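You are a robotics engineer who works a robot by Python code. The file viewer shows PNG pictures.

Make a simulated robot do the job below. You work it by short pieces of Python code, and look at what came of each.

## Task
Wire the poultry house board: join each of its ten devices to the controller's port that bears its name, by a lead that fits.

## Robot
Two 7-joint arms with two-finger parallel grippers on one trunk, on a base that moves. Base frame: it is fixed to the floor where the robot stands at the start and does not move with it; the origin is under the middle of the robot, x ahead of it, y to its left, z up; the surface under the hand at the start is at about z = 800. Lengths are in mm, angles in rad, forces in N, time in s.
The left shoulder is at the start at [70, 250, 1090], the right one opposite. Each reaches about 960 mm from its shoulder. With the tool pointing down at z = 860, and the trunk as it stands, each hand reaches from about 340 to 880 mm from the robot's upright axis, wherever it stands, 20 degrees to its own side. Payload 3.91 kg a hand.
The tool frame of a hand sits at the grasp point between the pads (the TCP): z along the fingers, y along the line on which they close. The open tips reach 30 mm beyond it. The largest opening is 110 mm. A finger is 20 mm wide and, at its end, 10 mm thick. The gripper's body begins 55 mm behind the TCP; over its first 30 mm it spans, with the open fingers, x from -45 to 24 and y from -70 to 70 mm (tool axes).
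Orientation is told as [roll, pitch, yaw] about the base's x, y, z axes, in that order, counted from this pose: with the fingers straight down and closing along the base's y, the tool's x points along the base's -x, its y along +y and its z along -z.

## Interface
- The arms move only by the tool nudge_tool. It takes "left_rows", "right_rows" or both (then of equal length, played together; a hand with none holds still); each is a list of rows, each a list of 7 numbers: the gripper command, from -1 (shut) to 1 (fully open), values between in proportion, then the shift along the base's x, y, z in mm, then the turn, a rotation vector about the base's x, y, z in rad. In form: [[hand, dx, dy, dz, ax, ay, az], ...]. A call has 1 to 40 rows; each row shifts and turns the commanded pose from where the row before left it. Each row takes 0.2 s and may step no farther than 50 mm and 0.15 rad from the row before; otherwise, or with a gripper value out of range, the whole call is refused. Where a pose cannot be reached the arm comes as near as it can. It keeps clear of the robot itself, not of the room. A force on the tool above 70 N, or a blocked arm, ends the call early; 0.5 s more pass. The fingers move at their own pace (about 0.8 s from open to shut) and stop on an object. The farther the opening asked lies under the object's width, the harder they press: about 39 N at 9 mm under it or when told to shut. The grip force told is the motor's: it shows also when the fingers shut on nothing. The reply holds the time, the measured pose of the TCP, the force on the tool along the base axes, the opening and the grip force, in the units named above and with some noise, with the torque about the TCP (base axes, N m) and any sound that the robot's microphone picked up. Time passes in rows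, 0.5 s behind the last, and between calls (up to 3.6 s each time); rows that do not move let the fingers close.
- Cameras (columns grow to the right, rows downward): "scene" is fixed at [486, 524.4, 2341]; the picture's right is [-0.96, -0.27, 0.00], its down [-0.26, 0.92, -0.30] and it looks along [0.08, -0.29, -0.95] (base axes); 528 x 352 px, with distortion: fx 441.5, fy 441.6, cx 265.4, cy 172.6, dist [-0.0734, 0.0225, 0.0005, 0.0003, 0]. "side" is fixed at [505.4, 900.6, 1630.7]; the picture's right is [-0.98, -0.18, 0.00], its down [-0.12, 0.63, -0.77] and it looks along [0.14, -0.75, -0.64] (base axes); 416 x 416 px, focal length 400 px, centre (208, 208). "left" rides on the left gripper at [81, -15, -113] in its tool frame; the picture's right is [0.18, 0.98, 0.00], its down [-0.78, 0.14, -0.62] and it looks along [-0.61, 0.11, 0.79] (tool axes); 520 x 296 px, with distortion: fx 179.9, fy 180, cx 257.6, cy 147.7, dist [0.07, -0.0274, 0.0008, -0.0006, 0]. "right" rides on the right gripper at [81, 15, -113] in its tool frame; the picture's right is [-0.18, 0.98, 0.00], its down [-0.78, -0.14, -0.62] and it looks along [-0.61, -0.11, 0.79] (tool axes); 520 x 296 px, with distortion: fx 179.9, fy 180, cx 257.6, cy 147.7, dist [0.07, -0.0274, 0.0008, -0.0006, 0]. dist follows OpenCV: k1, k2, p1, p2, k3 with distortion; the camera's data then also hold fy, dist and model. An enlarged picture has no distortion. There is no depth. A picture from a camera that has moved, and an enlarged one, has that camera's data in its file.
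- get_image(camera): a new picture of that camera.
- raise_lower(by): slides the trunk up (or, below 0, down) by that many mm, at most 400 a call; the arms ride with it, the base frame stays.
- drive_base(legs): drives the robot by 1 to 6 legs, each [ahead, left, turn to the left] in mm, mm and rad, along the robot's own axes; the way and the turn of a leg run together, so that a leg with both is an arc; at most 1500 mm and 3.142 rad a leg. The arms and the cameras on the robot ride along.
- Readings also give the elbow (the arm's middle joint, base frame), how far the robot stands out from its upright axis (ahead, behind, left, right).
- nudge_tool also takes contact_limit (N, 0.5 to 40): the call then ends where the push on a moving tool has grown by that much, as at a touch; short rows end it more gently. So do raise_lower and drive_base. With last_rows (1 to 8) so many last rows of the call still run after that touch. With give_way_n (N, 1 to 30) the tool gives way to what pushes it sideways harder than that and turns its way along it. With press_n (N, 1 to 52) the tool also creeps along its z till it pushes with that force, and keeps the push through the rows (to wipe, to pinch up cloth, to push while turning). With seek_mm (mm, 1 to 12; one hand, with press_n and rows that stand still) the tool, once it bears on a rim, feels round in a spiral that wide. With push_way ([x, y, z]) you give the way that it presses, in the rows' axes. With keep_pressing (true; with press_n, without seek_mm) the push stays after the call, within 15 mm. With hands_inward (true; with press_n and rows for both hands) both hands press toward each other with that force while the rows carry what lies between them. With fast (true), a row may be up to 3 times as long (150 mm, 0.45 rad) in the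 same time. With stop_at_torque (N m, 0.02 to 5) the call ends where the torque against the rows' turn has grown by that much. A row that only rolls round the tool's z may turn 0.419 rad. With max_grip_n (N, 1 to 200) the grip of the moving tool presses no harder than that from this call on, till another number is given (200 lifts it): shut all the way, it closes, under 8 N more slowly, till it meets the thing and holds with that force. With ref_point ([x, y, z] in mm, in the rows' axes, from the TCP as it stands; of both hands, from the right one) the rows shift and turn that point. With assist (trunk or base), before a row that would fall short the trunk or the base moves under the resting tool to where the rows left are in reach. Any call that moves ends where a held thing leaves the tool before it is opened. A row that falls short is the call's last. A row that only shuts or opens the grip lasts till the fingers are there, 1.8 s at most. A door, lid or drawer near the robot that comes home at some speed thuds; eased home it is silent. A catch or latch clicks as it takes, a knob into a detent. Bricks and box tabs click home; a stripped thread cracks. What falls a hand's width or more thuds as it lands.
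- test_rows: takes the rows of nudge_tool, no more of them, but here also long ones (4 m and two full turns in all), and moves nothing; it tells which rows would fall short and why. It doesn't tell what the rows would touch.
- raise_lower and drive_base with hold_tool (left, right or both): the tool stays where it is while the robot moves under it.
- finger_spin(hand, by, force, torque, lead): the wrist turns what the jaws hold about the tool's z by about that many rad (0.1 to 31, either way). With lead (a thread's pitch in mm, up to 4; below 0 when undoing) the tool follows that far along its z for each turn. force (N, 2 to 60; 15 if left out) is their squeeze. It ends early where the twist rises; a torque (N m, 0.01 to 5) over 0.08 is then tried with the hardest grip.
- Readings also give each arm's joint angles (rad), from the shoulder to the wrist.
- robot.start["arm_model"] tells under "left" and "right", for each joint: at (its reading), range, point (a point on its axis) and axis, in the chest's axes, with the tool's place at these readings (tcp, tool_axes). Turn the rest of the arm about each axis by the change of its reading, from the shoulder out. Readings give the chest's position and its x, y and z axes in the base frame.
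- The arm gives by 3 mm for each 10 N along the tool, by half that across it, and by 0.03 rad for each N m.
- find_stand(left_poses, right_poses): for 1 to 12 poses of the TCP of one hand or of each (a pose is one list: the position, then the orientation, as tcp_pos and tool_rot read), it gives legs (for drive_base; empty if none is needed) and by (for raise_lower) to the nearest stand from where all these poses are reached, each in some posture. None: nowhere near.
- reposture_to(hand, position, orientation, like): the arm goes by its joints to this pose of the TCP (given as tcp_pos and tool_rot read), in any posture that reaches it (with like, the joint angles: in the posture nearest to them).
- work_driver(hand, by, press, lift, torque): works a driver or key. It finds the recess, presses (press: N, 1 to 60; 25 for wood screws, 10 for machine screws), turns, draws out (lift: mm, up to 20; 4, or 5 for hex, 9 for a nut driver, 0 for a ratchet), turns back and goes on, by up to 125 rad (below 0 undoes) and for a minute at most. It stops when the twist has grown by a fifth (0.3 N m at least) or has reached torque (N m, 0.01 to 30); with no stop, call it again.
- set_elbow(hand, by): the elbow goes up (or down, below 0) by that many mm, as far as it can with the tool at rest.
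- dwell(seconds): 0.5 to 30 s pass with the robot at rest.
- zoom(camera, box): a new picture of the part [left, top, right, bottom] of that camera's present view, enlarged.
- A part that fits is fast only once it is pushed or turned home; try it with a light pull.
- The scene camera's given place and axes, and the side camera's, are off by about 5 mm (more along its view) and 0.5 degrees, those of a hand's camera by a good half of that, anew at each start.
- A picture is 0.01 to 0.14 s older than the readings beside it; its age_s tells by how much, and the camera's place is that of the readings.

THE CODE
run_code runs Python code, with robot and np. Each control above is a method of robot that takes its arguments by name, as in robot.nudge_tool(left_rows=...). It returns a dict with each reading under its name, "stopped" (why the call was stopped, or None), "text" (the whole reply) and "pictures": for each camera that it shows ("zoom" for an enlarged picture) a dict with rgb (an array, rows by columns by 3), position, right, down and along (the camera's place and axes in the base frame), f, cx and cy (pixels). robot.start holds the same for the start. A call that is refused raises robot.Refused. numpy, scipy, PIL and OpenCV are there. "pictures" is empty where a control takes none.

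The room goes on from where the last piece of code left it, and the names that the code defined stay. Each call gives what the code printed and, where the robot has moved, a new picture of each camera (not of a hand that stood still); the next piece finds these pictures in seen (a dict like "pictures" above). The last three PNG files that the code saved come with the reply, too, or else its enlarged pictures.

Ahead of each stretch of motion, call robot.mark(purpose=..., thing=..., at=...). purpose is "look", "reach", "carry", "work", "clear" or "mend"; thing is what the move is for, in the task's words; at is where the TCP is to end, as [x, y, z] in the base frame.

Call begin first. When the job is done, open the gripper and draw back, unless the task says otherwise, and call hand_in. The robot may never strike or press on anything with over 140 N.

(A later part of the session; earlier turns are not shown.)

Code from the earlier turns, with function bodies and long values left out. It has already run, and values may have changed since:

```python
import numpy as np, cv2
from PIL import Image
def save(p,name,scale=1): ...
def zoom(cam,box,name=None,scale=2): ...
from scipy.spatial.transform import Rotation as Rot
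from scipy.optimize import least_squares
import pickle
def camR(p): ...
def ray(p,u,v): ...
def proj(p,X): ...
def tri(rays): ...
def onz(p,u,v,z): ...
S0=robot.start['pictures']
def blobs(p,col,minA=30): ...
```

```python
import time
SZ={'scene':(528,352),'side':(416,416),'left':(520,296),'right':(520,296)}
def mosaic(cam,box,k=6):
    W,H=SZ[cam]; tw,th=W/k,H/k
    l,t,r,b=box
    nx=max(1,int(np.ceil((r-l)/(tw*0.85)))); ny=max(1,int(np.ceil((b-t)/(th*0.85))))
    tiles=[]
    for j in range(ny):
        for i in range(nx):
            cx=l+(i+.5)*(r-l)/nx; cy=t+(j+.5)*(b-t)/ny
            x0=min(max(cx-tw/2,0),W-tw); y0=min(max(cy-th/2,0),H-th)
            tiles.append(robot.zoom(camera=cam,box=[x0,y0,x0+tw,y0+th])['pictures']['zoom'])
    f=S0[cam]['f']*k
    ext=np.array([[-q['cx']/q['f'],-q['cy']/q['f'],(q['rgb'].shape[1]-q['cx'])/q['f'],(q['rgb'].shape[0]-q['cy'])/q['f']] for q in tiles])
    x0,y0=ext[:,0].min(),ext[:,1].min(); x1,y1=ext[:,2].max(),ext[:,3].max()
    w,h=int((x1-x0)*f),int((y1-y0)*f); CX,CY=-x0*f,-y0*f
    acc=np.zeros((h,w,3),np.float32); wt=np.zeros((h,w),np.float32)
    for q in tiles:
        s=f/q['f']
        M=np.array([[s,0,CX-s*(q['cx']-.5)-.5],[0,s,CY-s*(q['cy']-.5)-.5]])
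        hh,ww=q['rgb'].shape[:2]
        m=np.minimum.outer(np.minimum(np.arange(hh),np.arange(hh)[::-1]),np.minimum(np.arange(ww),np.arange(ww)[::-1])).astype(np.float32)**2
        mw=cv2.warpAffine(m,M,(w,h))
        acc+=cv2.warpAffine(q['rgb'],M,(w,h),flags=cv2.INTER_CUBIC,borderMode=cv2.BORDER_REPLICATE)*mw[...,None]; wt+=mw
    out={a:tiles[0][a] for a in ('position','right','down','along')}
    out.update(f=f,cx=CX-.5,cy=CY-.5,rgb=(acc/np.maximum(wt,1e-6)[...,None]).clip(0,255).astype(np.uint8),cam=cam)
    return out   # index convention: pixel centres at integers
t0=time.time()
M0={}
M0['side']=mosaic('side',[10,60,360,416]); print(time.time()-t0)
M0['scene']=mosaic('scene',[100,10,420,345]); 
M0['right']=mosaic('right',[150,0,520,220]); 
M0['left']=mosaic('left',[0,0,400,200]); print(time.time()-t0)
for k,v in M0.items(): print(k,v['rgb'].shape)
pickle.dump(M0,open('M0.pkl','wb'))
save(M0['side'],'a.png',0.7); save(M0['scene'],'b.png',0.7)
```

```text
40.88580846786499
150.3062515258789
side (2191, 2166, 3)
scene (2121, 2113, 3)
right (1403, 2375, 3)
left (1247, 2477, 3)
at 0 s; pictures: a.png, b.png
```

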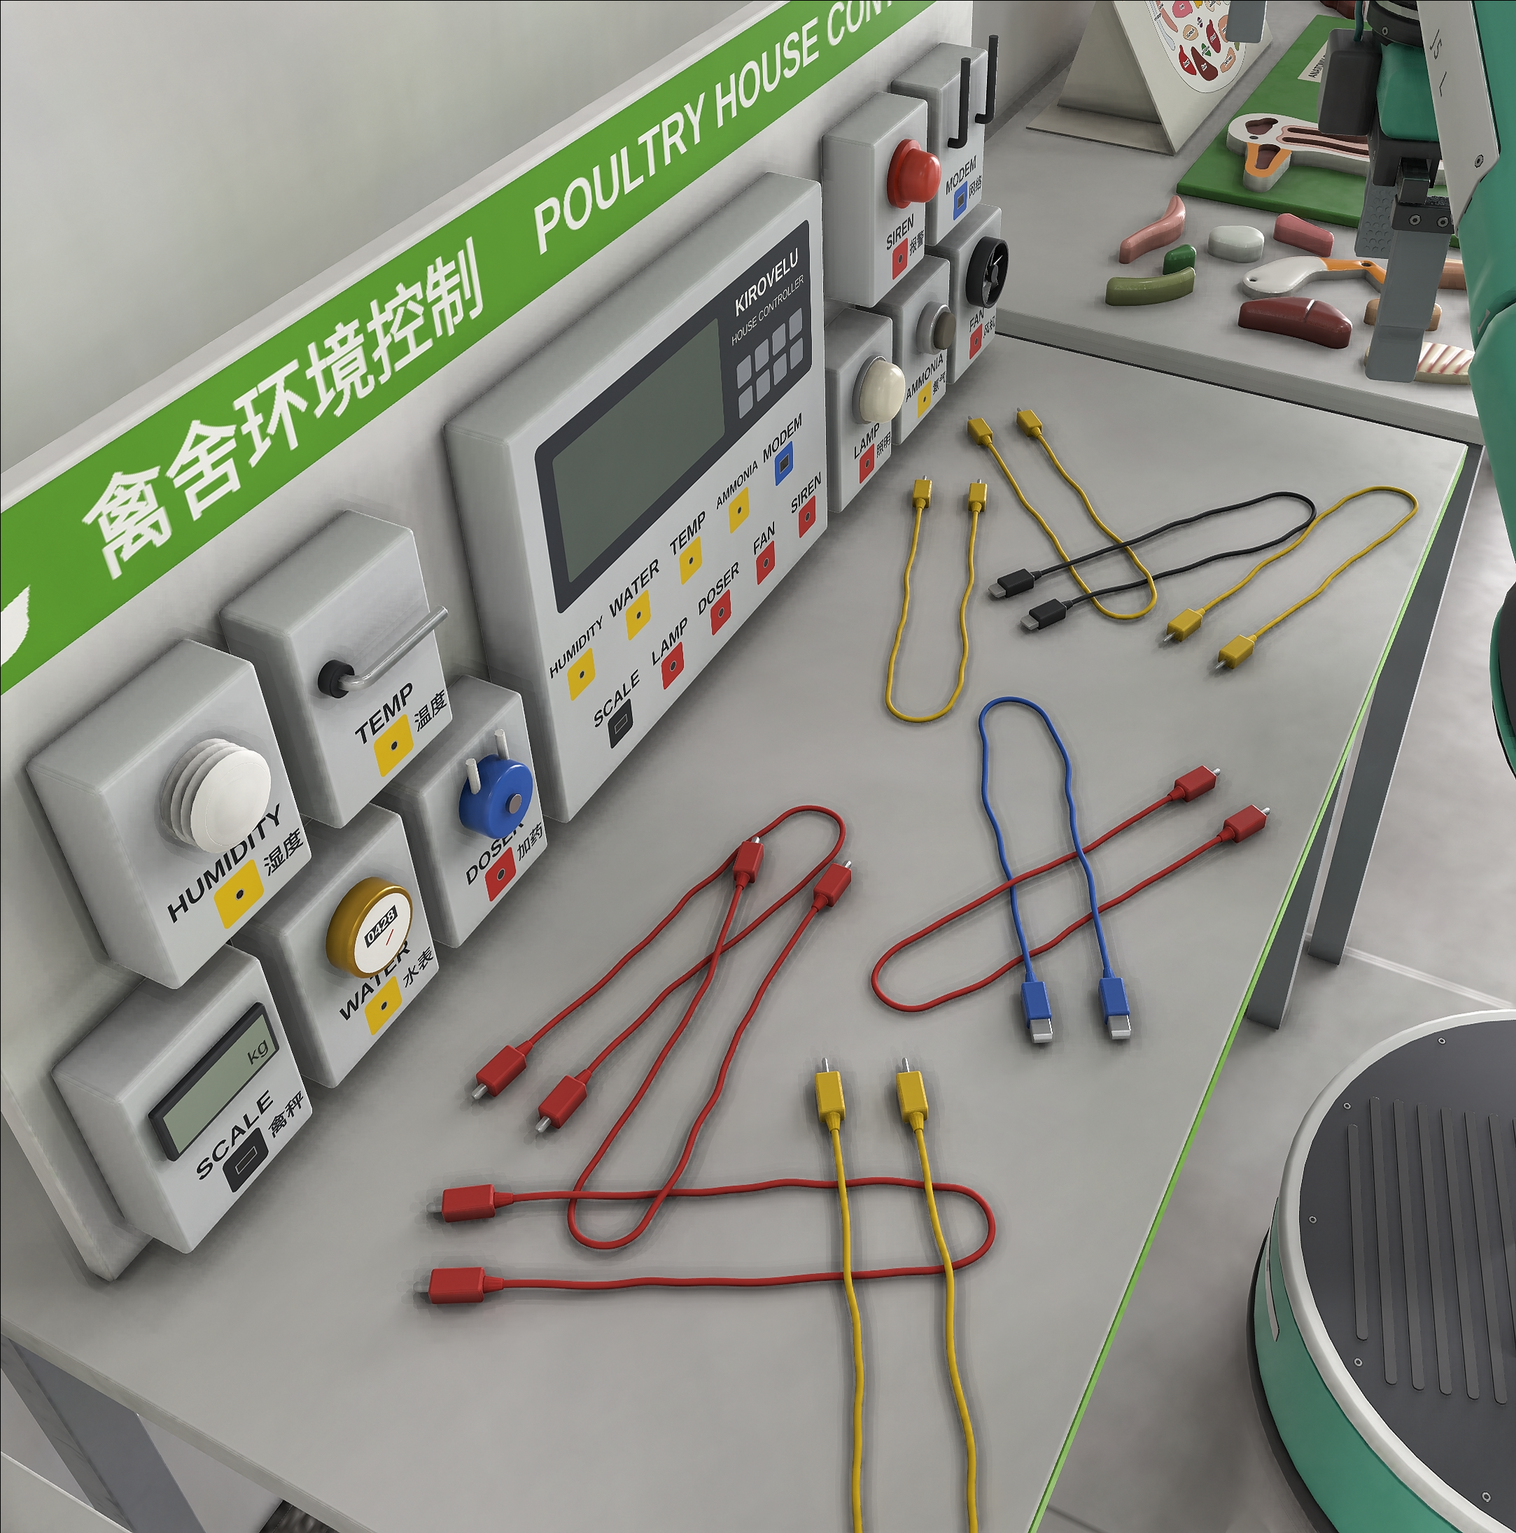

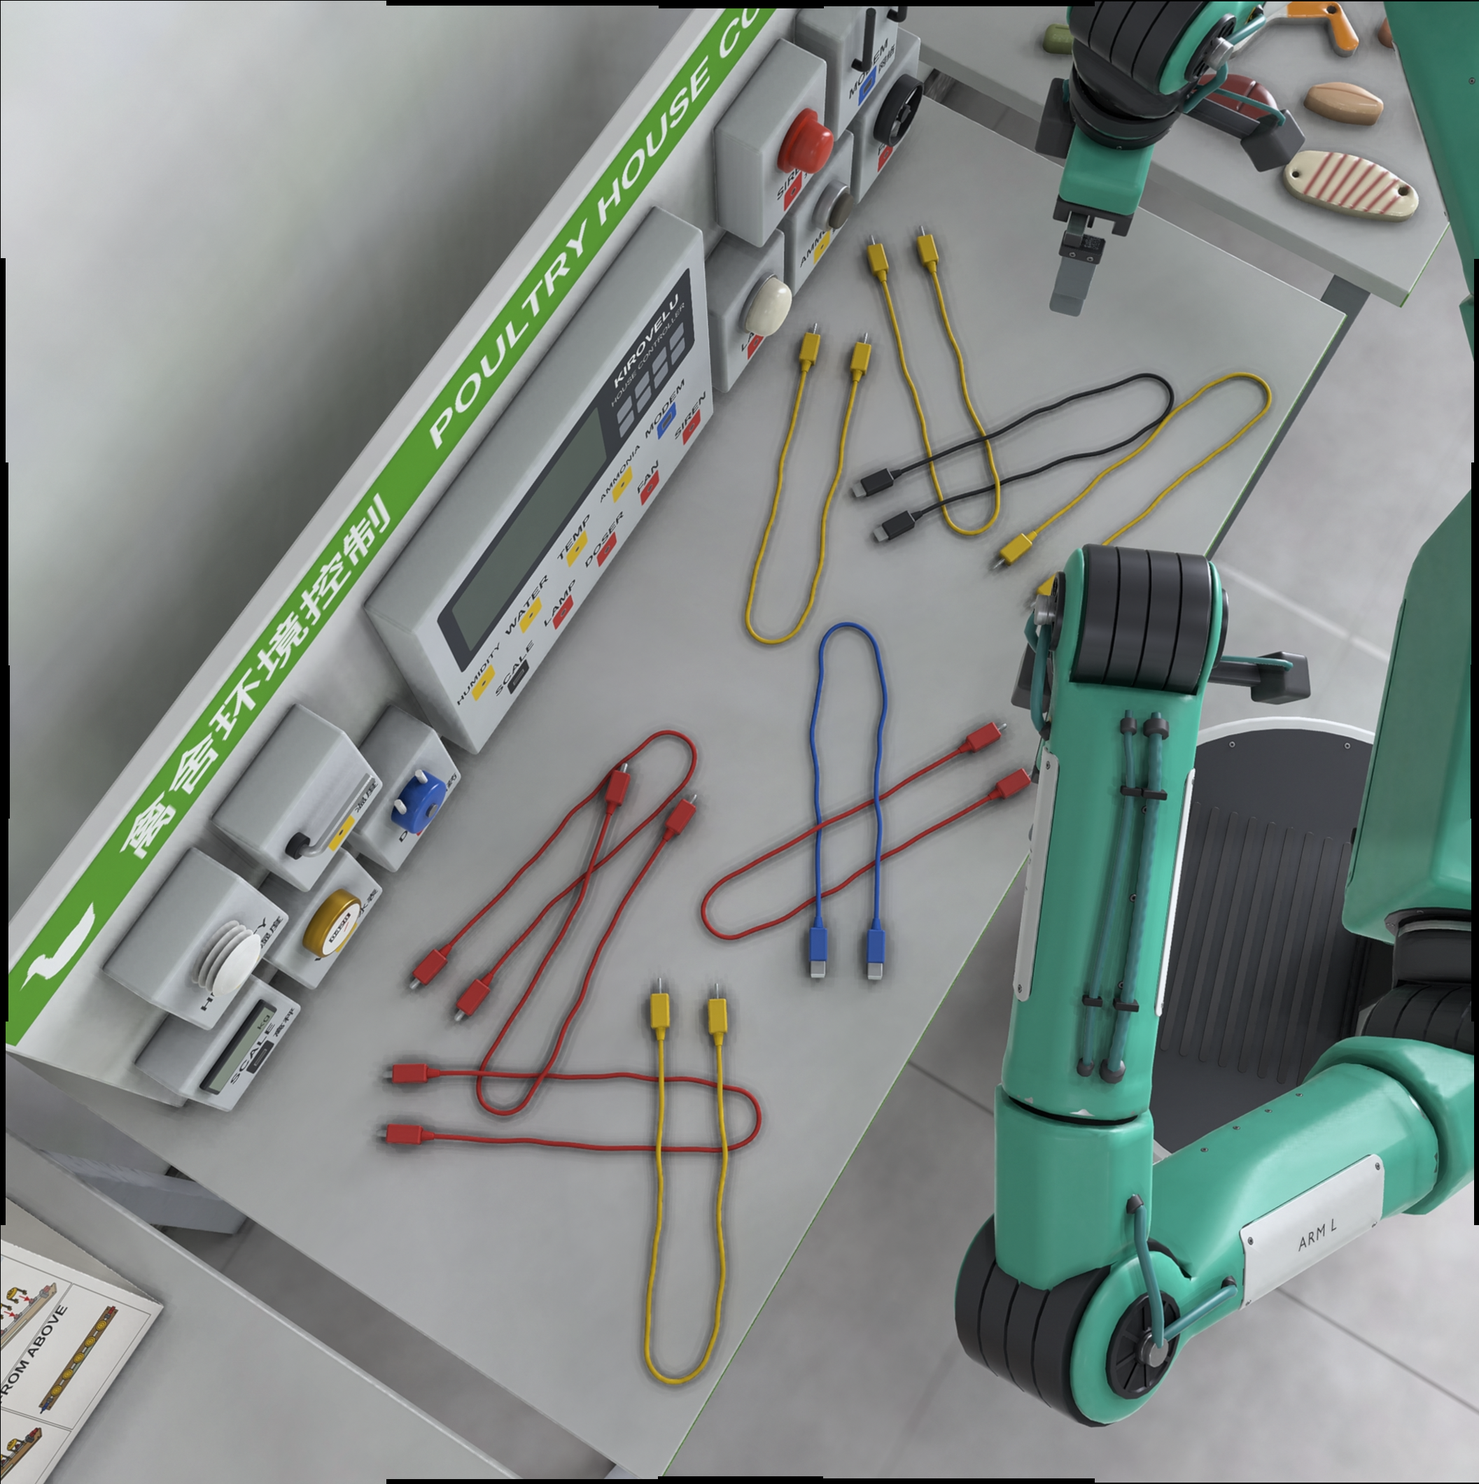

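```python
save(M0['right'],'a.png',0.7); save(M0['left'],'b.png',0.7)
```

```text
at 0 s; pictures: a.png, b.png
```

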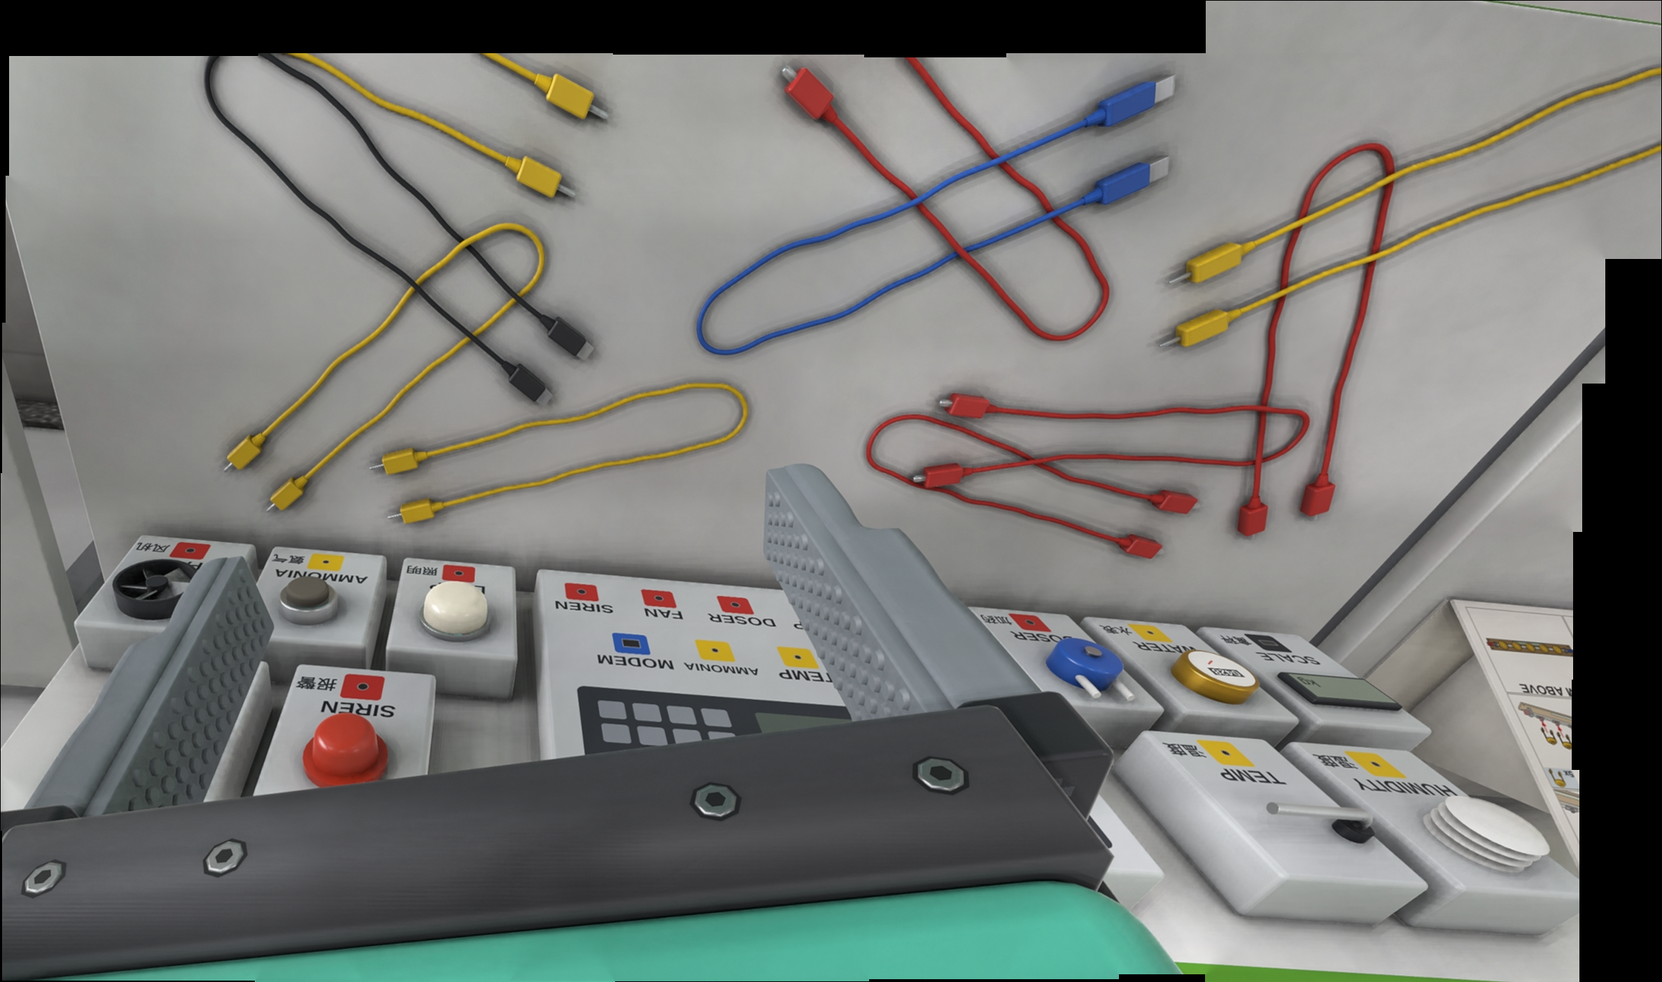

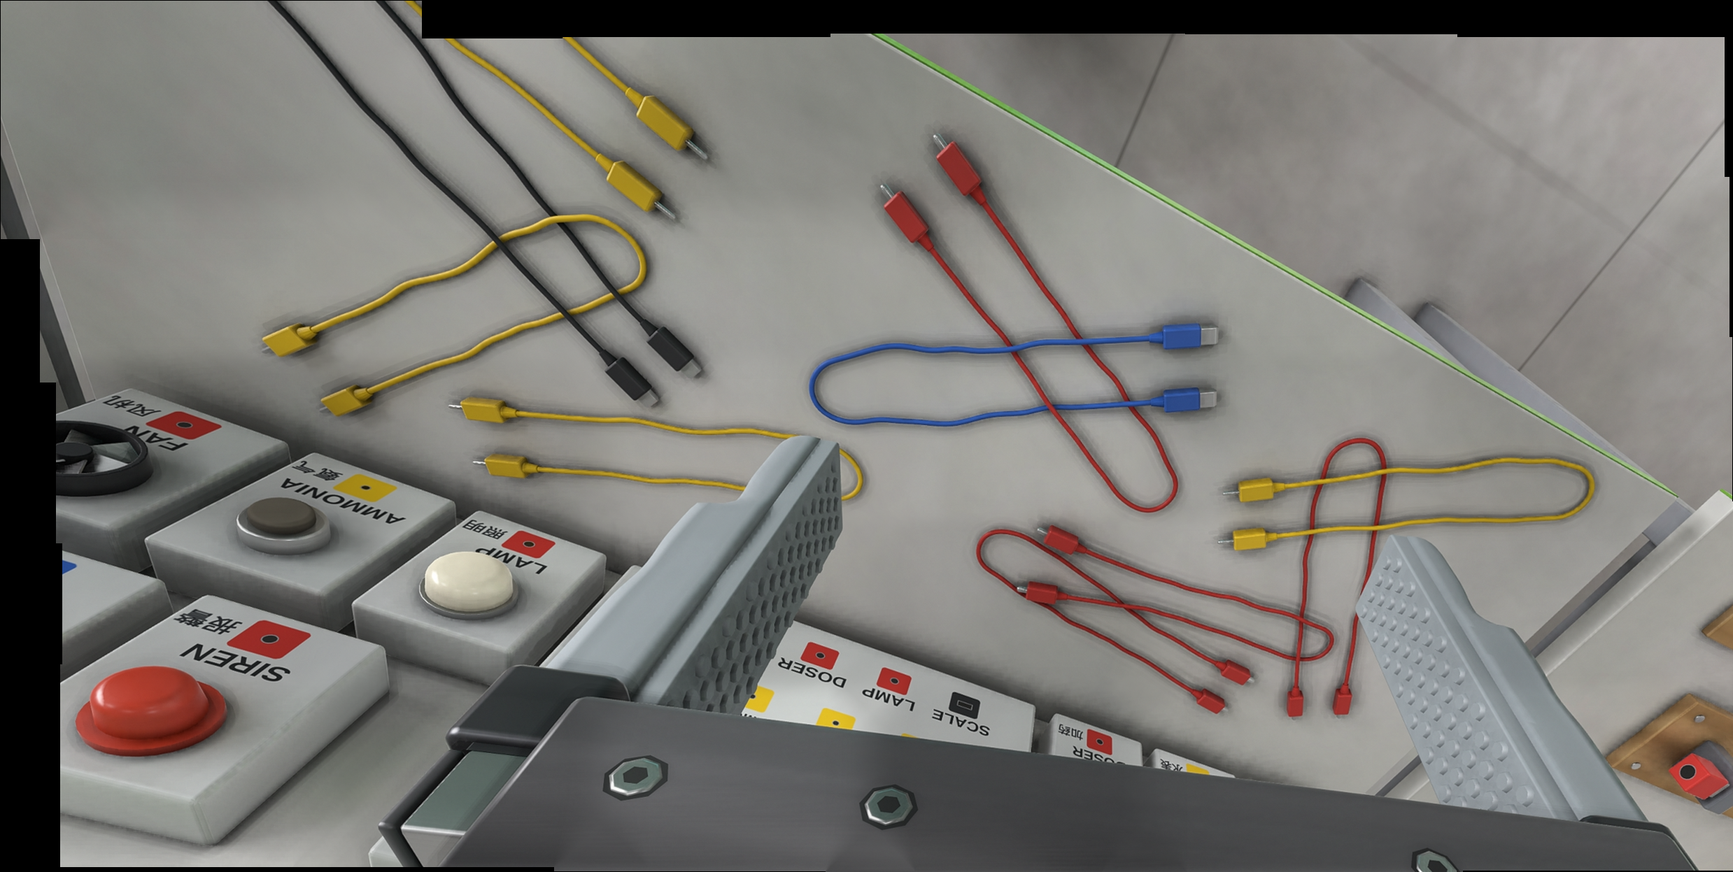

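```python
obs={'side':dict(dHUM=(240,894),dTEMP=(394,745),dWATER=(384,1005),dDOSER=(501,873),dSCALE=(246,1160),dLAMP=(867,463),dAMM=(925,399),dFAN=(976,340),dSIREN=(900,257),dMODEM=(960,201),
 cHUM=(581,674),cWATER=(639,614),cTEMP=(691,560),cAMM=(739,509),cMODEM=(784,463),cSCALE=(621,723),cLAMP=(673,665),cDOSER=(721,612),cFAN=(766,563),cSIREN=(807,517),
 R1a=(469,1202),R1b=(456,1285),R2a=(501,1069),R2b=(562,1099),R3a=(748,861),R3b=(832,881),R4a=(1194,783),R4b=(1245,823),
 Y1a=(830,1095),Y1b=(912,1095),Y2a=(922,492),Y2b=(978,495),Y3a=(980,432),Y3b=(1029,423),Y4a=(1185,624),Y4b=(1237,650),Ba=(1036,1000),Bb=(1112,996),Ka=(1016,581),Kb=(1047,613)),
'scene':dict(cHUM=(484,683),cWATER=(531,615),cTEMP=(577,549),cAMM=(622,484),cMODEM=(666,420),cSCALE=(518,676),cLAMP=(563,612),cDOSER=(607,549),cFAN=(649,488),cSIREN=(691,427),dSCALE=(261,1056),dSIREN=(793,191),dMODEM=(868,86),dTEMP=(343,832),
 R1a=(409,1073),R1b=(404,1134),R2a=(430,967),R2b=(473,996),R3a=(617,787),R3b=(680,818),R4a=(984,738),R4b=(1014,782),
 Y1a=(659,1010),Y1b=(718,1015),Y2a=(810,347),Y2b=(861,357),Y3a=(878,257),Y3b=(927,246),Y4a=(1016,548),Ba=(819,943),Bb=(876,945),Ka=(877,483),Kb=(899,524)),
'right':dict(dFAN=(190,550),dAMM=(325,562),dLAMP=(458,573),dSIREN=(362,686),cSIREN=(582,592),cFAN=(658,598),cDOSER=(735,605),cMODEM=(631,643),cAMM=(715,650),cTEMP=(797,657),dDOSER=(1030,622),dWATER=(1150,632),dSCALE=(1267,643),dTEMP=(1225,753),dHUM=(1376,764),
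 R1a=(1252,518),R1b=(1318,497),R2a=(1141,546),R2b=(1176,502),R3a=(942,475),R3b=(967,406),R4a=(809,94),Y1a=(1202,328),Y1b=(1214,262),Y2a=(416,511),Y2b=(400,461),Y3a=(286,493),Y3b=(244,452),Y4a=(539,177),Y4b=(570,97),Ba=(1125,184),Bb=(1128,104),Ka=(528,384),Kb=(567,336)),
'left':dict(dFAN=(184,425),dAMM=(365,488),dLAMP=(529,544),dSIREN=(269,639),cDOSER=(820,656),cLAMP=(894,681),cSCALE=(965,705),cWATER=(835,722),dDOSER=(1099,742),
 R1a=(1295,702),R1b=(1342,700),R2a=(1211,700),R2b=(1235,672),R3a=(1042,592),R3b=(1061,540),R4a=(906,216),R4b=(958,168),Y1a=(1250,539),Y1b=(1256,490),Y2a=(505,466),Y2b=(483,410),Y3a=(343,401),Y3b=(288,340),Y4a=(634,186),Y4b=(665,123),Ba=(1181,400),Bb=(1181,336),Ka=(628,378),Kb=(671,351))}
COL=dict(HUM='y',TEMP='y',WATER='y',AMM='y',DOSER='r',LAMP='r',FAN='r',SIREN='r',SCALE='k',MODEM='b')
def colof(n): return COL[n[1:]] if n[0] in 'cd' else n[0].lower()
from scipy import ndimage as ndi
def refine_port(p,uv,col,R=14):
    u,v=int(round(uv[0])),int(round(uv[1])); W=70
    x0,y0=max(u-W,0),max(v-W,0)
    sub={'rgb':p['rgb'][y0:v+W,x0:u+W]}
    m=blobs(sub,col)
    if col=='k': m=cv2.morphologyEx(cv2.morphologyEx(m,cv2.MORPH_CLOSE,np.ones((3,3))),cv2.MORPH_OPEN,np.ones((1,1))); 
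    f=ndi.binary_fill_holes(m)
    if col=='k':
        f=cv2.morphologyEx(f.astype(np.uint8),cv2.MORPH_OPEN,cv2.getStructuringElement(cv2.MORPH_ELLIPSE,(11,11)))>0; hole=f
    else: hole=f&(m==0)
    lab,n=ndi.label(hole); best=None
    for i in range(1,n+1):
        ys,xs=np.nonzero(lab==i)
        if len(ys)<5: continue
        c=np.array([xs.mean()+x0,ys.mean()+y0]); d=np.linalg.norm(c-uv)
        if d<R and (best is None or len(ys)>best[1]): best=(c,len(ys))
    return None if best is None else best[0]
def refine_plug(p,uv,col,k):
    u,v=int(round(uv[0])),int(round(uv[1])); W=80
    x0,y0=max(u-W,0),max(v-W,0)
    m=blobs({'rgb':p['rgb'][y0:v+W,x0:u+W]},col); m=ndi.binary_fill_holes(m).astype(np.uint8)
    dt=ndi.distance_transform_edt(m); r=dt[max(v-y0-6,0):v-y0+7,u-x0-6:u-x0+7].max()
    k=int(r*1.15)|1
    m=cv2.morphologyEx(m,cv2.MORPH_OPEN,cv2.getStructuringElement(cv2.MORPH_ELLIPSE,(k,k)))
    lab,n=ndi.label(m); i=lab[v-y0,u-x0]
    if i==0: return None
    ys,xs=np.nonzero(lab==i); return np.array([xs.mean()+x0,ys.mean()+y0])
OB=[]
for cam,d in obs.items():
    for n,uv in d.items():
        uv=np.array(uv)/0.7
        r=refine_port(M0[cam],uv,colof(n)) if n[0] in 'cd' else refine_plug(M0[cam],uv,colof(n),0)
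        if r is None or np.linalg.norm(r-uv)>4: print(cam,n,None if r is None else r-uv); r=uv
        OB.append((cam,n,r))
names=sorted({n for _,n,_ in OB}); cams=list(obs)
def adj(p,x):
    q=dict(p); R=Rot.from_rotvec(x[3:6]).as_matrix()@camR(p)
    q['position']=np.array(p['position'])+x[:3]; q['right'],q['down'],q['along']=R.T; return q
X0=np.array([tri([ray(M0[c],*uv) for c,m,uv in OB if m==n])[0] for n in names])
plugs=[n for n in names if n[0] not in 'cd']
def res(x):
    C={c:adj(M0[c],x[6*i:6*i+6]) for i,c in enumerate(cams)}; X=x[25:].reshape(-1,3); r=[]
    for c,n,uv in OB: r+=list((proj(C[c],X[names.index(n)])-uv)/(0.5 if n[0] in 'cd' else 1.0))
    for i,c in enumerate(cams):
        s=1 if c in('side','scene') else .55
        r+=list(x[6*i:6*i+3]/(4*s))+list(x[6*i+3:6*i+6]/(0.006*s))
    for n in plugs: r.append((X[names.index(n),2]-x[24])/0.3)
    return np.array(r)
sol=least_squares(res,np.r_[np.zeros(24),807,X0.ravel()],loss='soft_l1',x_scale='jac')
x=sol.x; print(np.sqrt(np.mean(sol.fun**2)),x[24])
for i,c in enumerate(cams): print(c,x[6*i:6*i+3],np.degrees(x[6*i+3:6*i+6]))
CADJ={c:x[6*i:6*i+6].copy() for i,c in enumerate(cams)}
P={n:x[25:].reshape(-1,3)[i] for i,n in enumerate(names)}
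for n in names: print(n,P[n])
```

```text
side R3b [-0.18  5.63]
side Y3b [ 0.44 -4.57]
scene cWATER None
scene cTEMP None
scene cAMM None
scene R4b [-4.15  3.71]
scene Y3a [-0.56  4.27]
scene Y3b [0.57 6.8 ]
right R3b [4.03 0.09]
right Y4a [-3.94 -1.89]
right Y4b [-4.08 -2.95]
right Ba [-4.56 -0.74]
left R4b [3.22 4.7 ]
8.455169375565697 807.3821539303125
side [-1.57 -0.95  1.56] [ 0.09 -0.49  0.2 ]
scene [-3.63 -2.97  4.43] [ 0.12 -0.22  0.02]
right [-0.74  0.88  0.77] [-0.33  0.04 -0.16]
left [ 4.32  0.18 -5.87] [-0.09 -0.11  0.02]
Ba [522.86 235.17 807.76]
Bb [475.95 223.32 807.62]
Ka [ 582.59 -185.94  807.38]
Kb [ 553.44 -150.58  807.4 ]
R1a [816.15 429.87 807.37]
R1b [804.55 477.56 807.23]
R2a [829.13 341.28 807.32]
R2b [786.37 355.58 807.38]
R3a [724.72 152.19 807.49]
R3b [665.43 161.56 807.4 ]
R4a [433.56  22.73 807.3 ]
R4b [397.85  54.78 807.3 ]
Y1a [633.87 325.87 807.33]
Y1b [586.65 317.31 807.32]
Y2a [ 677.36 -300.04  807.33]
Y2b [ 629.27 -303.05  807.34]
Y3a [ 640.67 -409.41  807.44]
Y3b [ 598.24 -431.26  807.32]
Y4a [ 446.34 -157.36  807.43]
Y4b [ 405.99 -130.87  807.36]
cAMM [777.51 -68.72 935.46]
cDOSER [786.96 -35.84 865.16]
cFAN [ 768.2  -101.4   865.06]
cHUM [833.15 128.71 936.3 ]
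cLAMP [805.64  29.81 865.36]
cMODEM [ 758.68 -134.32  935.26]
cSCALE [824.74  95.26 865.54]
cSIREN [ 749.63 -167.06  864.94]
cTEMP [796.2   -3.07 935.48]
cWATER [832.5   15.41 896.26]
dAMM [ 688.95 -381.26  851.28]
dDOSER [863.17 231.26 852.7 ]
dFAN [ 657.4  -492.5   850.83]
dHUM [ 911.75  404.68 1013.34]
dLAMP [ 720.53 -270.29  851.41]
dMODEM [ 670.29 -443.78 1011.92]
dSCALE [926.57 453.03 853.13]
dSIREN [ 703.33 -328.06 1012.11]
dTEMP [ 878.98  289.06 1013.29]
dWATER [894.56 342.28 853.01]
at 0 s; pictures: none, as the robot has not moved
```

```python
OB=[(c,'cTEMP' if (c=='left' and n=='cWATER') else n,uv) for c,n,uv in OB]
sol=least_squares(res,x,loss='soft_l1',x_scale='jac')
x=sol.x; print(np.sqrt(np.mean(sol.fun**2)),x[24])
for i,c in enumerate(cams): print(c,x[6*i:6*i+3],np.degrees(x[6*i+3:6*i+6]))
CADJ={c:x[6*i:6*i+6].copy() for i,c in enumerate(cams)}
P={n:x[25:].reshape(-1,3)[i] for i,n in enumerate(names)}
C0={c:adj(M0[c],CADJ[c]) for c in cams}
for c,n,uv in OB:
    e=proj(C0[c],P[n])-uv
    if np.linalg.norm(e)>2: print(c,n,e)
ports=[n for n in names if n[0] in 'cd']
A=np.array([P[n] for n in ports if n[0]=='c'])
u=P['cSCALE']-P['cSIREN']; u=P['dSCALE']-P['dFAN'];u[2]=0; u/=np.linalg.norm(u); nb=np.array([u[1],-u[0],0])
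print('u',u,'n',nb,np.degrees(np.arctan2(nb[1],nb[0])))
for n in names: print(n,P[n],np.array([P[n]@nb,P[n]@u,P[n][2]]))
for d in COL: print(d,np.linalg.norm(P['c'+d]-P['d'+d]))
```

```text
0.7876435732502662 807.3923328741296
side [-1.52 -1.    1.56] [ 0.09 -0.49  0.2 ]
scene [-3.28 -2.54  4.31] [ 0.1  -0.21  0.02]
right [-0.82  0.93  0.78] [-0.33  0.03 -0.16]
left [ 4.34  0.09 -5.91] [-0.09 -0.11  0.03]
side R3b [-0.17  4.02]
side R4b [ 0.26 -2.34]
side Y3b [ 0.6  -2.15]
side Ba [1.27 2.85]
side Bb [1.22 2.49]
scene Y3a [-0.44  2.22]
scene Y3b [0.08 5.27]
right Y4b [-0.1  -2.34]
right Ba [-3.77  0.5 ]
right Ka [-0.12 -2.22]
right Kb [-0.1  -2.25]
u [0.27 0.96 0.  ] n [ 0.96 -0.27  0.  ] -15.883930398297283
Ba [522.9  235.13 807.76] [438.58 369.27 807.76]
Bb [475.99 223.29 807.62] [396.71 345.04 807.62]
Ka [ 582.65 -185.97  807.39] [611.31 -19.41 807.39]
Kb [ 553.5  -150.61  807.41] [573.59   6.63 807.41]
R1a [816.17 429.85 807.38] [667.36 636.82 807.38]
R1b [804.57 477.54 807.24] [643.15 679.51 807.24]
R2a [829.16 341.27 807.33] [704.1  555.17 807.33]
R2b [786.4  355.57 807.39] [659.06 557.22 807.39]
R3a [724.76 152.17 807.51] [655.44 344.72 807.51]
R3b [665.47 161.55 807.41] [595.85 337.51 807.41]
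R4a [433.61  22.69 807.31] [410.84 140.5  807.31]
R4b [397.9   54.72 807.31] [367.73 161.53 807.31]
Y1a [633.91 325.84 807.34] [520.52 486.89 807.34]
Y1b [586.69 317.28 807.32] [477.46 465.73 807.32]
Y2a [ 677.43 -300.07  807.34] [ 733.69 -103.21  807.34]
Y2b [ 629.34 -303.09  807.35] [ 688.26 -119.27  807.35]
Y3a [ 640.74 -409.44  807.45] [ 728.34 -218.44  807.45]
Y3b [ 598.31 -431.3   807.32] [ 693.51 -251.08  807.32]
Y4a [ 446.4  -157.4   807.45] [472.43 -29.21 807.45]
Y4b [ 406.05 -130.9   807.38] [426.37 -14.78 807.38]
cAMM [777.58 -68.7  935.47] [766.69 146.74 935.47]
cDOSER [787.01 -35.85 865.17] [766.77 180.92 865.17]
cFAN [ 768.27 -101.39  865.07] [766.69 112.75 865.07]
cHUM [833.18 128.78 936.38] [766.12 351.9  936.38]
cLAMP [805.7   29.79 865.35] [766.78 249.16 865.35]
cMODEM [ 758.76 -134.3   935.27] [766.54  78.49 935.27]
cSCALE [824.79  95.25 865.54] [767.23 317.35 865.54]
cSIREN [ 749.7  -167.06  864.95] [766.8   44.5  864.95]
cTEMP [796.27  -3.04 935.56] [766.7  215.01 935.56]
cWATER [814.91  62.18 935.25] [766.78 282.84 935.25]
dAMM [ 689.03 -381.31  851.26] [ 767.08 -178.17  851.26]
dDOSER [863.2  231.26 852.72] [766.95 458.67 852.72]
dFAN [ 657.5  -492.59  850.79] [ 767.21 -293.83  850.79]
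dHUM [ 911.75  404.7  1013.38] [ 766.17  638.79 1013.38]
dLAMP [ 720.6  -270.32  851.41] [767.07 -62.78 851.41]
dMODEM [ 670.4  -443.81 1011.91] [ 766.27 -243.38 1011.91]
dSCALE [926.58 453.04 853.16] [767.21 689.33 853.16]
dSIREN [ 703.42 -328.11 1012.09] [ 766.37 -123.07 1012.09]
dTEMP [ 879.01  289.1  1013.32] [ 766.32  518.64 1013.32]
dWATER [894.57 342.29 853.04] [766.73 574.05 853.04]
HUM 297.04145282297605
TEMP 313.433703554176
WATER 302.5950146111773
AMM 335.6492775719354
DOSER 278.0340727108892
LAMP 312.2570675100573
FAN 406.8254584332553
SIREN 222.99613742063949
SCALE 372.19195446804724
MODEM 330.86796473023844
at 0 s; pictures: none, as the robot has not moved
```

```python
m=mosaic('side',[280,0,416,150],5); save(m,'a.png',1.3); Mg=m
m=mosaic('scene',[310,0,410,90],6); save(m,'b.png',1.3); Mg2=m
m=mosaic('right',[80,90,480,296],3); save(m,'c.png',1.2); Mg3=m
```

```text
at 0 s; pictures: a.png, b.png, c.png
```

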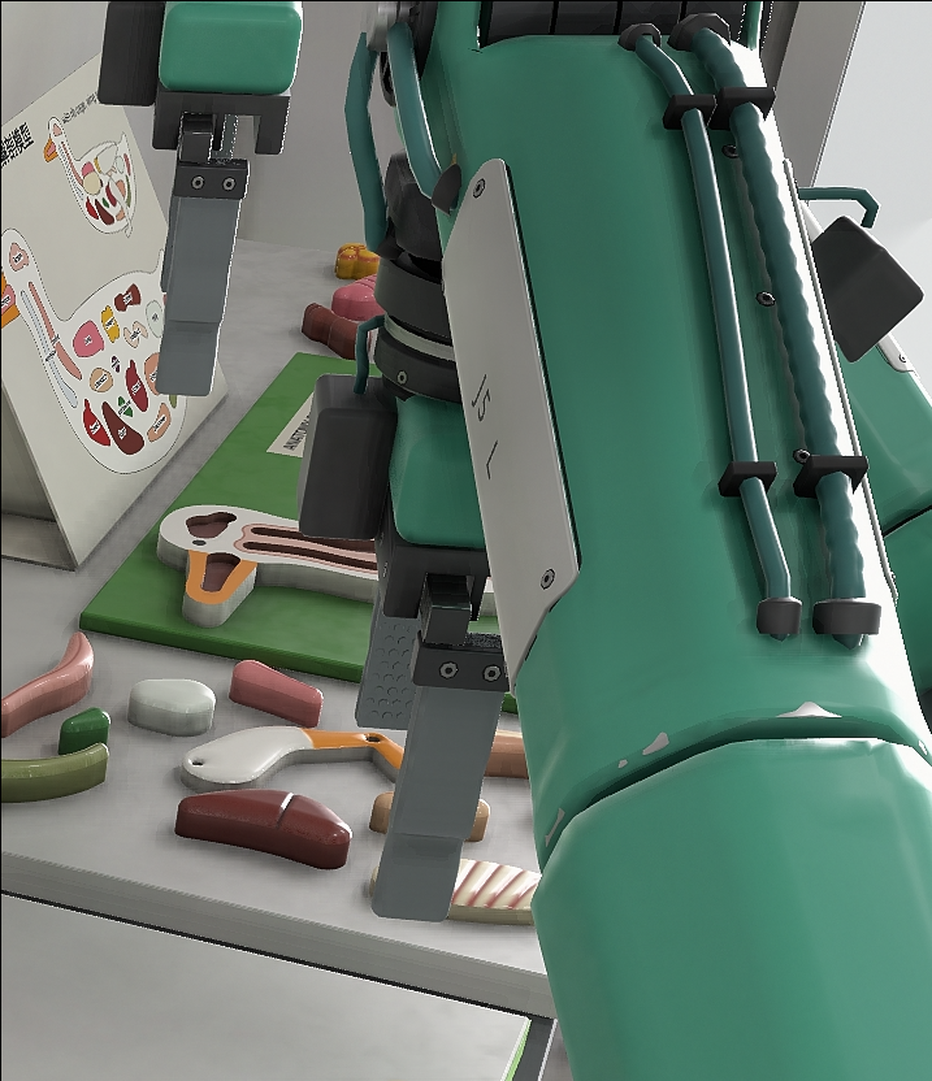

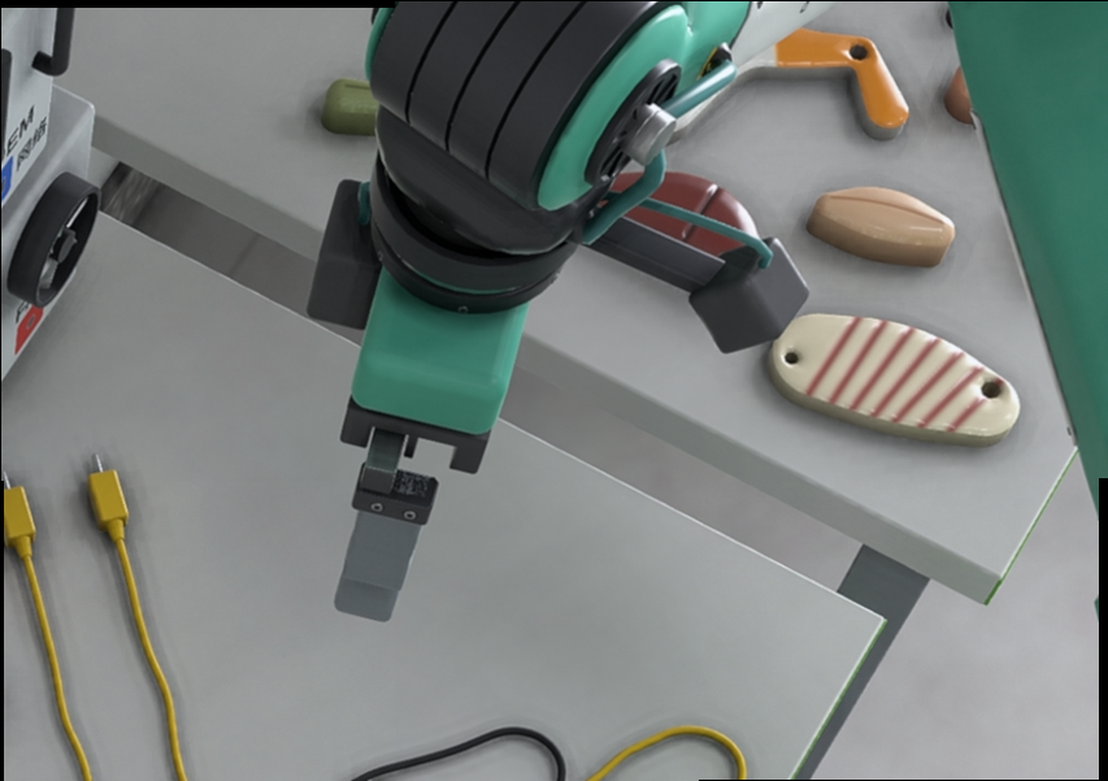

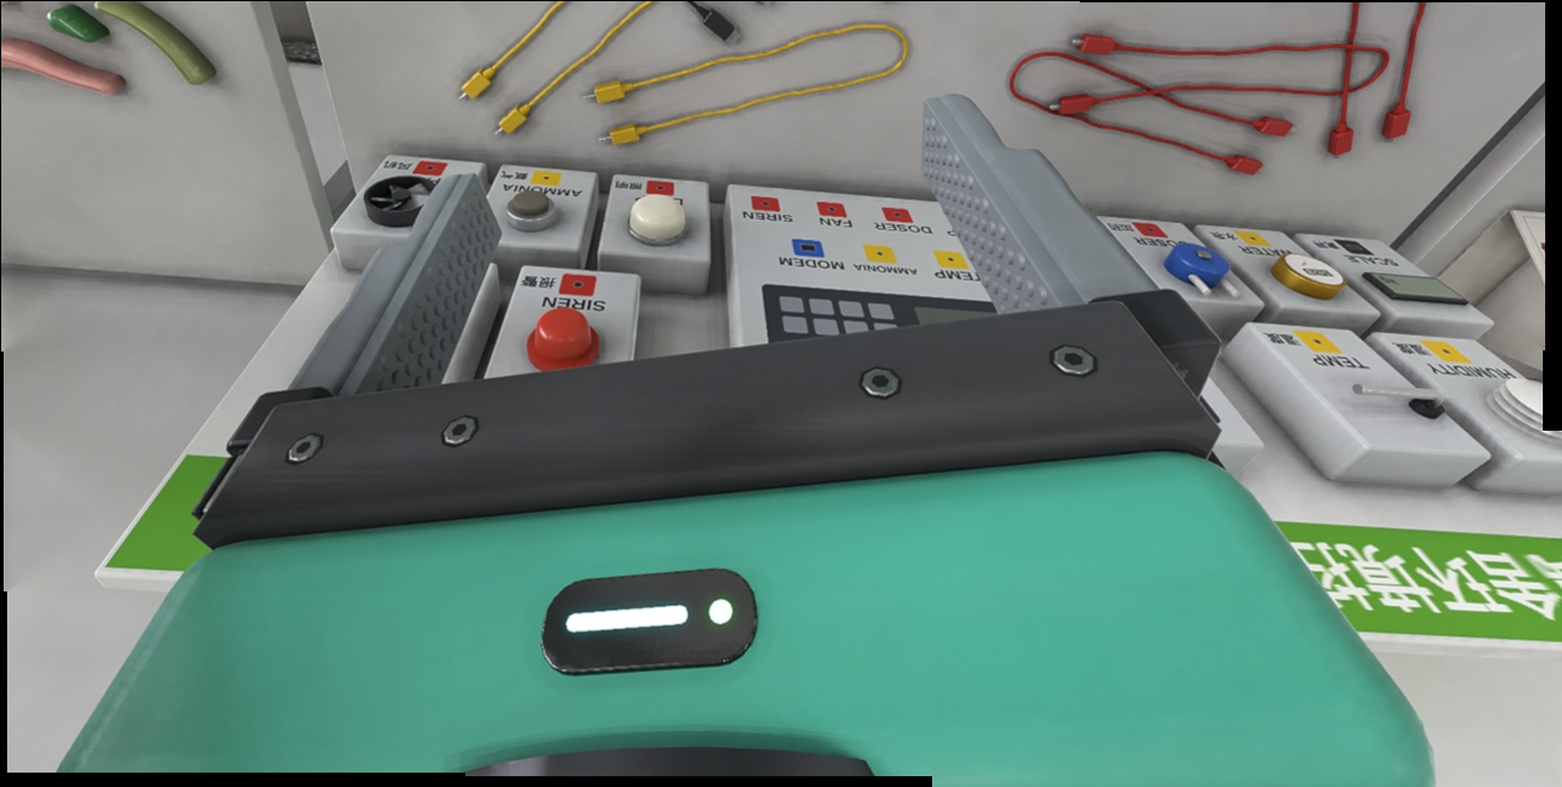

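```python
R00=np.diag([-1.,1,-1])
def toolR(rpy): return Rot.from_euler('xyz',rpy).as_matrix()@R00
def rpy_of(R): return Rot.from_matrix(R@R00.T).as_euler('xyz')
st=robot.start
Tr=np.array(st['right_tcp_pos']);Rr=toolR(st['right_tool_rot'])
def onplane(p,u,v,X,n):
    o,d=ray(p,u,v); return o+d*((X-o)@n)/(d@n)
# right hand camera: points on plane x=24 (tool)
for uv in [(275,405),(1120,302),(1221,430),(195,532),(215,548),(1200,455),(1250,500)]:
    X=onplane(Mg3,uv[0]/1.2,uv[1]/1.2,Tr+Rr[:,0]*23,Rr[:,0]); print(uv,Rr.T@(X-Tr))
for uv in [(925,98),(970,97),(1000,147),(1040,150),(1130,290),(478,174),(445,178)]:
    X=onplane(Mg3,uv[0]/1.2,uv[1]/1.2,Tr+Rr[:,0]*10,Rr[:,0]); print('finger',uv,Rr.T@(X-Tr))
g2=adj(Mg2,CADJ['scene']); g1=adj(Mg,CADJ['side'])
for nm,uv,y in [('tip',(335,605),65),('tip',(388,620),65),('rail',(341,440),52),('rail',(476,472),52),('box',(307,315),20),('box',(362,327),20),('boxtop',(342,182),20),('cam',(724,352),28),('cam',(773,340),28),('cam',(808,293),28),('cam',(690,293),28),('flange',(372,230),0),('flange',(575,260),0)]:
    X=onplane(g2,uv[0]/1.3,uv[1]/1.3,Tr+Rr[:,1]*y,Rr[:,1]); print(nm,uv,Rr.T@(X-Tr))
def B(X): X=np.asarray(X); return np.array([X@nb,X@u,X[...,2]]).T
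def W(a,b,z): return a*nb+b*u+np.array([0,0,z])
def t2(**k): 
    X,e=tri([ray(C0[c],uv[0]/.7,uv[1]/.7) for c,uv in k.items()]); return B(X),np.round(e,1)
print('doser cap',t2(side=(515,803),right=(1093,651),scene=(437,810)))
print('doser pin',t2(side=(470,762),right=(1127,697),scene=(397,804)))
print('water',t2(side=(383,930),right=(1226,670),scene=(341,927)))
print('hum',t2(side=(232,795),right=(1497,825),scene=(238,960)))
print('temp tip',t2(side=(444,611),right=(1273,808),scene=(372,780)))
print('lamp',t2(side=(893,392),right=(457,598),left=(470,568)))
print('amm',t2(side=(943,326),right=(307,590),left=(280,514)))
print('siren',t2(side=(932,178),right=(346,728),left=(148,684)))
print('fan',t2(side=(992,273),right=(155,581),scene=(903,112)))
print('modem ant',t2(side=(966,60),scene=(871,10)))
print('board corner', t2(side=(110,1280),scene=(180,1106)))
for uv in [(1343,316),(925,97),(668,1478),(1030,862),(10,1075),(400,1330)]: print('table',B(onz(C0['scene'],uv[0]/.7,uv[1]/.7,800)))
```

```text
(275, 405) [ 23.   -54.08 -56.34]
(1120, 302) [ 23.    54.17 -56.9 ]
(1221, 430) [ 23.    54.3  -75.03]
(195, 532) [ 23.   -53.97 -74.49]
(215, 548) [ 23.   -50.02 -76.73]
(1200, 455) [ 23.    51.07 -77.4 ]
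(1250, 500) [ 23.    52.39 -82.11]
finger (925, 98) [10.   55.79 27.38]
finger (970, 97) [10.   64.88 24.32]
finger (1000, 147) [10.   63.15  1.45]
finger (1040, 150) [10.   69.44 -1.82]
finger (1130, 290) [ 10.    65.5  -42.32]
finger (478, 174) [ 10.   -52.69  25.67]
finger (445, 178) [ 10.   -61.57  26.38]
tip (335, 605) [-10.37  65.    27.24]
tip (388, 620) [ 8.82 65.   28.52]
rail (341, 440) [-22.8   52.   -51.36]
rail (476, 472) [ 22.59  52.   -51.67]
box (307, 315) [-44.12  20.   -67.69]
box (362, 327) [-25.72  20.   -68.27]
boxtop (342, 182) [ -42.61   20.   -137.55]
cam (724, 352) [  85.65   28.   -110.18]
cam (773, 340) [  98.15   28.   -121.54]
cam (808, 293) [ 102.     28.   -147.28]
cam (690, 293) [  68.93   28.   -134.5 ]
flange (372, 230) [-30.57   0.   -91.31]
flange (575, 260) [  34.4    -0.   -100.01]
doser cap (array([743.09, 457.27, 925.57]), array([1.4, 0.8, 1.9]))
doser pin (array([759.76, 472.12, 963.13]), array([0.8, 0.6, 1.1]))
water (array([749.71, 573.57, 928.97]), array([0.8, 0.6, 1.1]))
hum (array([ 748.45,  636.18, 1087.61]), array([0.8, 1.2, 1.2]))
temp tip (array([ 746.89,  481.01, 1085.58]), array([0.7, 1.4, 1.8]))
lamp (array([742.56, -62.63, 925.42]), array([1.7, 1.1, 2.7]))
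amm (array([ 749.29, -178.67,  925.49]), array([2.9, 1.2, 1.7]))
siren (array([ 739.04, -122.69, 1083.71]), array([1.9, 0.3, 1.6]))
fan (array([ 754.66, -295.77,  921.97]), array([0.8, 0.9, 0.4]))
modem ant (array([ 755.15, -217.89, 1142.56]), array([0.2, 0.2]))
board corner (array([814.74, 757.92, 802.87]), array([0.5, 0.5]))
table [ 327.96 -397.79  800.  ]
table [ 782.31 -401.01  800.  ]
table [321.59 786.42 800.  ]
table [321.64 212.92 800.  ]
table [950.15 811.4  800.  ]
table [560.98 806.2  800.  ]
at 0 s; pictures: none, as the robot has not moved
```

```python
def topview(p,a0,a1,b0,b1,z,s=2):
    aa,bb=np.meshgrid(np.arange(a1,a0,-1/s),np.arange(b1,b0,-1/s),indexing='ij')
    X=aa[...,None]*nb+bb[...,None]*u+np.array([0,0,z])
    uv=proj(p,X.reshape(-1,3)).reshape(aa.shape+(2,)).astype(np.float32)
    return cv2.remap(p['rgb'],uv[...,0],uv[...,1],cv2.INTER_LINEAR)
def gridify(im,a0,a1,b0,b1,s,step=100):
    im=im.copy()
    for a in range(int(np.ceil(a0/step))*step,int(a1),step):
        y=int((a1-a)*s); cv2.line(im,(0,y),(im.shape[1],y),(0,160,255),1); cv2.putText(im,str(a),(2,y-2),0,.5,(0,0,200),1)
    for b in range(int(np.ceil(b0/step))*step,int(b1),step):
        x_=int((b1-b)*s); cv2.line(im,(x_,0),(x_,im.shape[0]),(0,160,255),1); cv2.putText(im,str(b),(x_+2,14),0,.5,(0,0,200),1)
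    return im
ext=(300,800,-420,820)
Image.fromarray(gridify(topview(C0['scene'],*ext,803,1.4),*ext,1.4)).save('a.png')
def softmask(rgb,col):
    f=rgb.astype(np.float32); r,g,b=f[...,0],f[...,1],f[...,2]; s=f.sum(-1)+30
    if col=='r': return np.clip((r-(g+b)/2)/s/0.36,0,1)
    if col=='y': return np.clip(((r+g)/2-b)/s/0.33,0,1)
    if col=='b': return np.clip((b-(r+g)/2)/s/0.26,0,1)
    if col=='k': return np.clip((115-f.max(-1))/60,0,1)
def Rz(h): return Rot.from_rotvec([0,0,h]).as_matrix()
def boxpts(L,Wd,H,ch=1.0):
    pts=[]
    for sx in(-1,1):
        for sy in(-1,1):
            for sz in(-1,1):
                for k in range(3):
                    d=np.array([L/2-ch,Wd/2-ch,H/2-ch]); d[k]+=ch; pts.append(d*[sx,sy,sz])
    return np.array(pts)
HEAD=dict(R1a=32,R1b=32,R2a=80,R2b=80,R3a=-75,R3b=-90,R4a=-119,R4b=-119,Y1a=-59,Y1b=-59,Y2a=-72,Y2b=-72,Y3a=-45,Y3b=-45,Y4a=71,Y4b=71,Ba=121,Bb=121,Ka=59,Kb=59)
H0=np.arctan2(nb[1],nb[0])
ims=[]
for n in ['R1b','R4a','Y1a','Y4a','Ba','Ka']:
    row=[]
    for c in ['side','left','scene']:
        R=Rz(np.radians(HEAD[n])+H0); s=7
        xx,yy=np.meshgrid(np.arange(-35,35,1/s),np.arange(17,-17,-1/s))
        X=P[n]+xx[...,None]*R[:,0]+yy[...,None]*R[:,1]+np.array([0,0,6.5])
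        uv=proj(C0[c],X.reshape(-1,3)).reshape(xx.shape+(2,)).astype(np.float32)
        im=cv2.remap(C0[c]['rgb'],uv[...,0],uv[...,1],cv2.INTER_CUBIC)
        for t in range(-30,31,10): cv2.line(im,((t+35)*s,0),((t+35)*s,12),(0,0,0),1)
        for t in range(-10,11,10): cv2.line(im,(0,(17-t)*s),(12,(17-t)*s),(0,0,0),1)
        row.append(im)
    ims.append(np.hstack(row))
Image.fromarray(np.vstack(ims)).save('b.png')
```

```text
at 0 s; pictures: a.png, b.png
```

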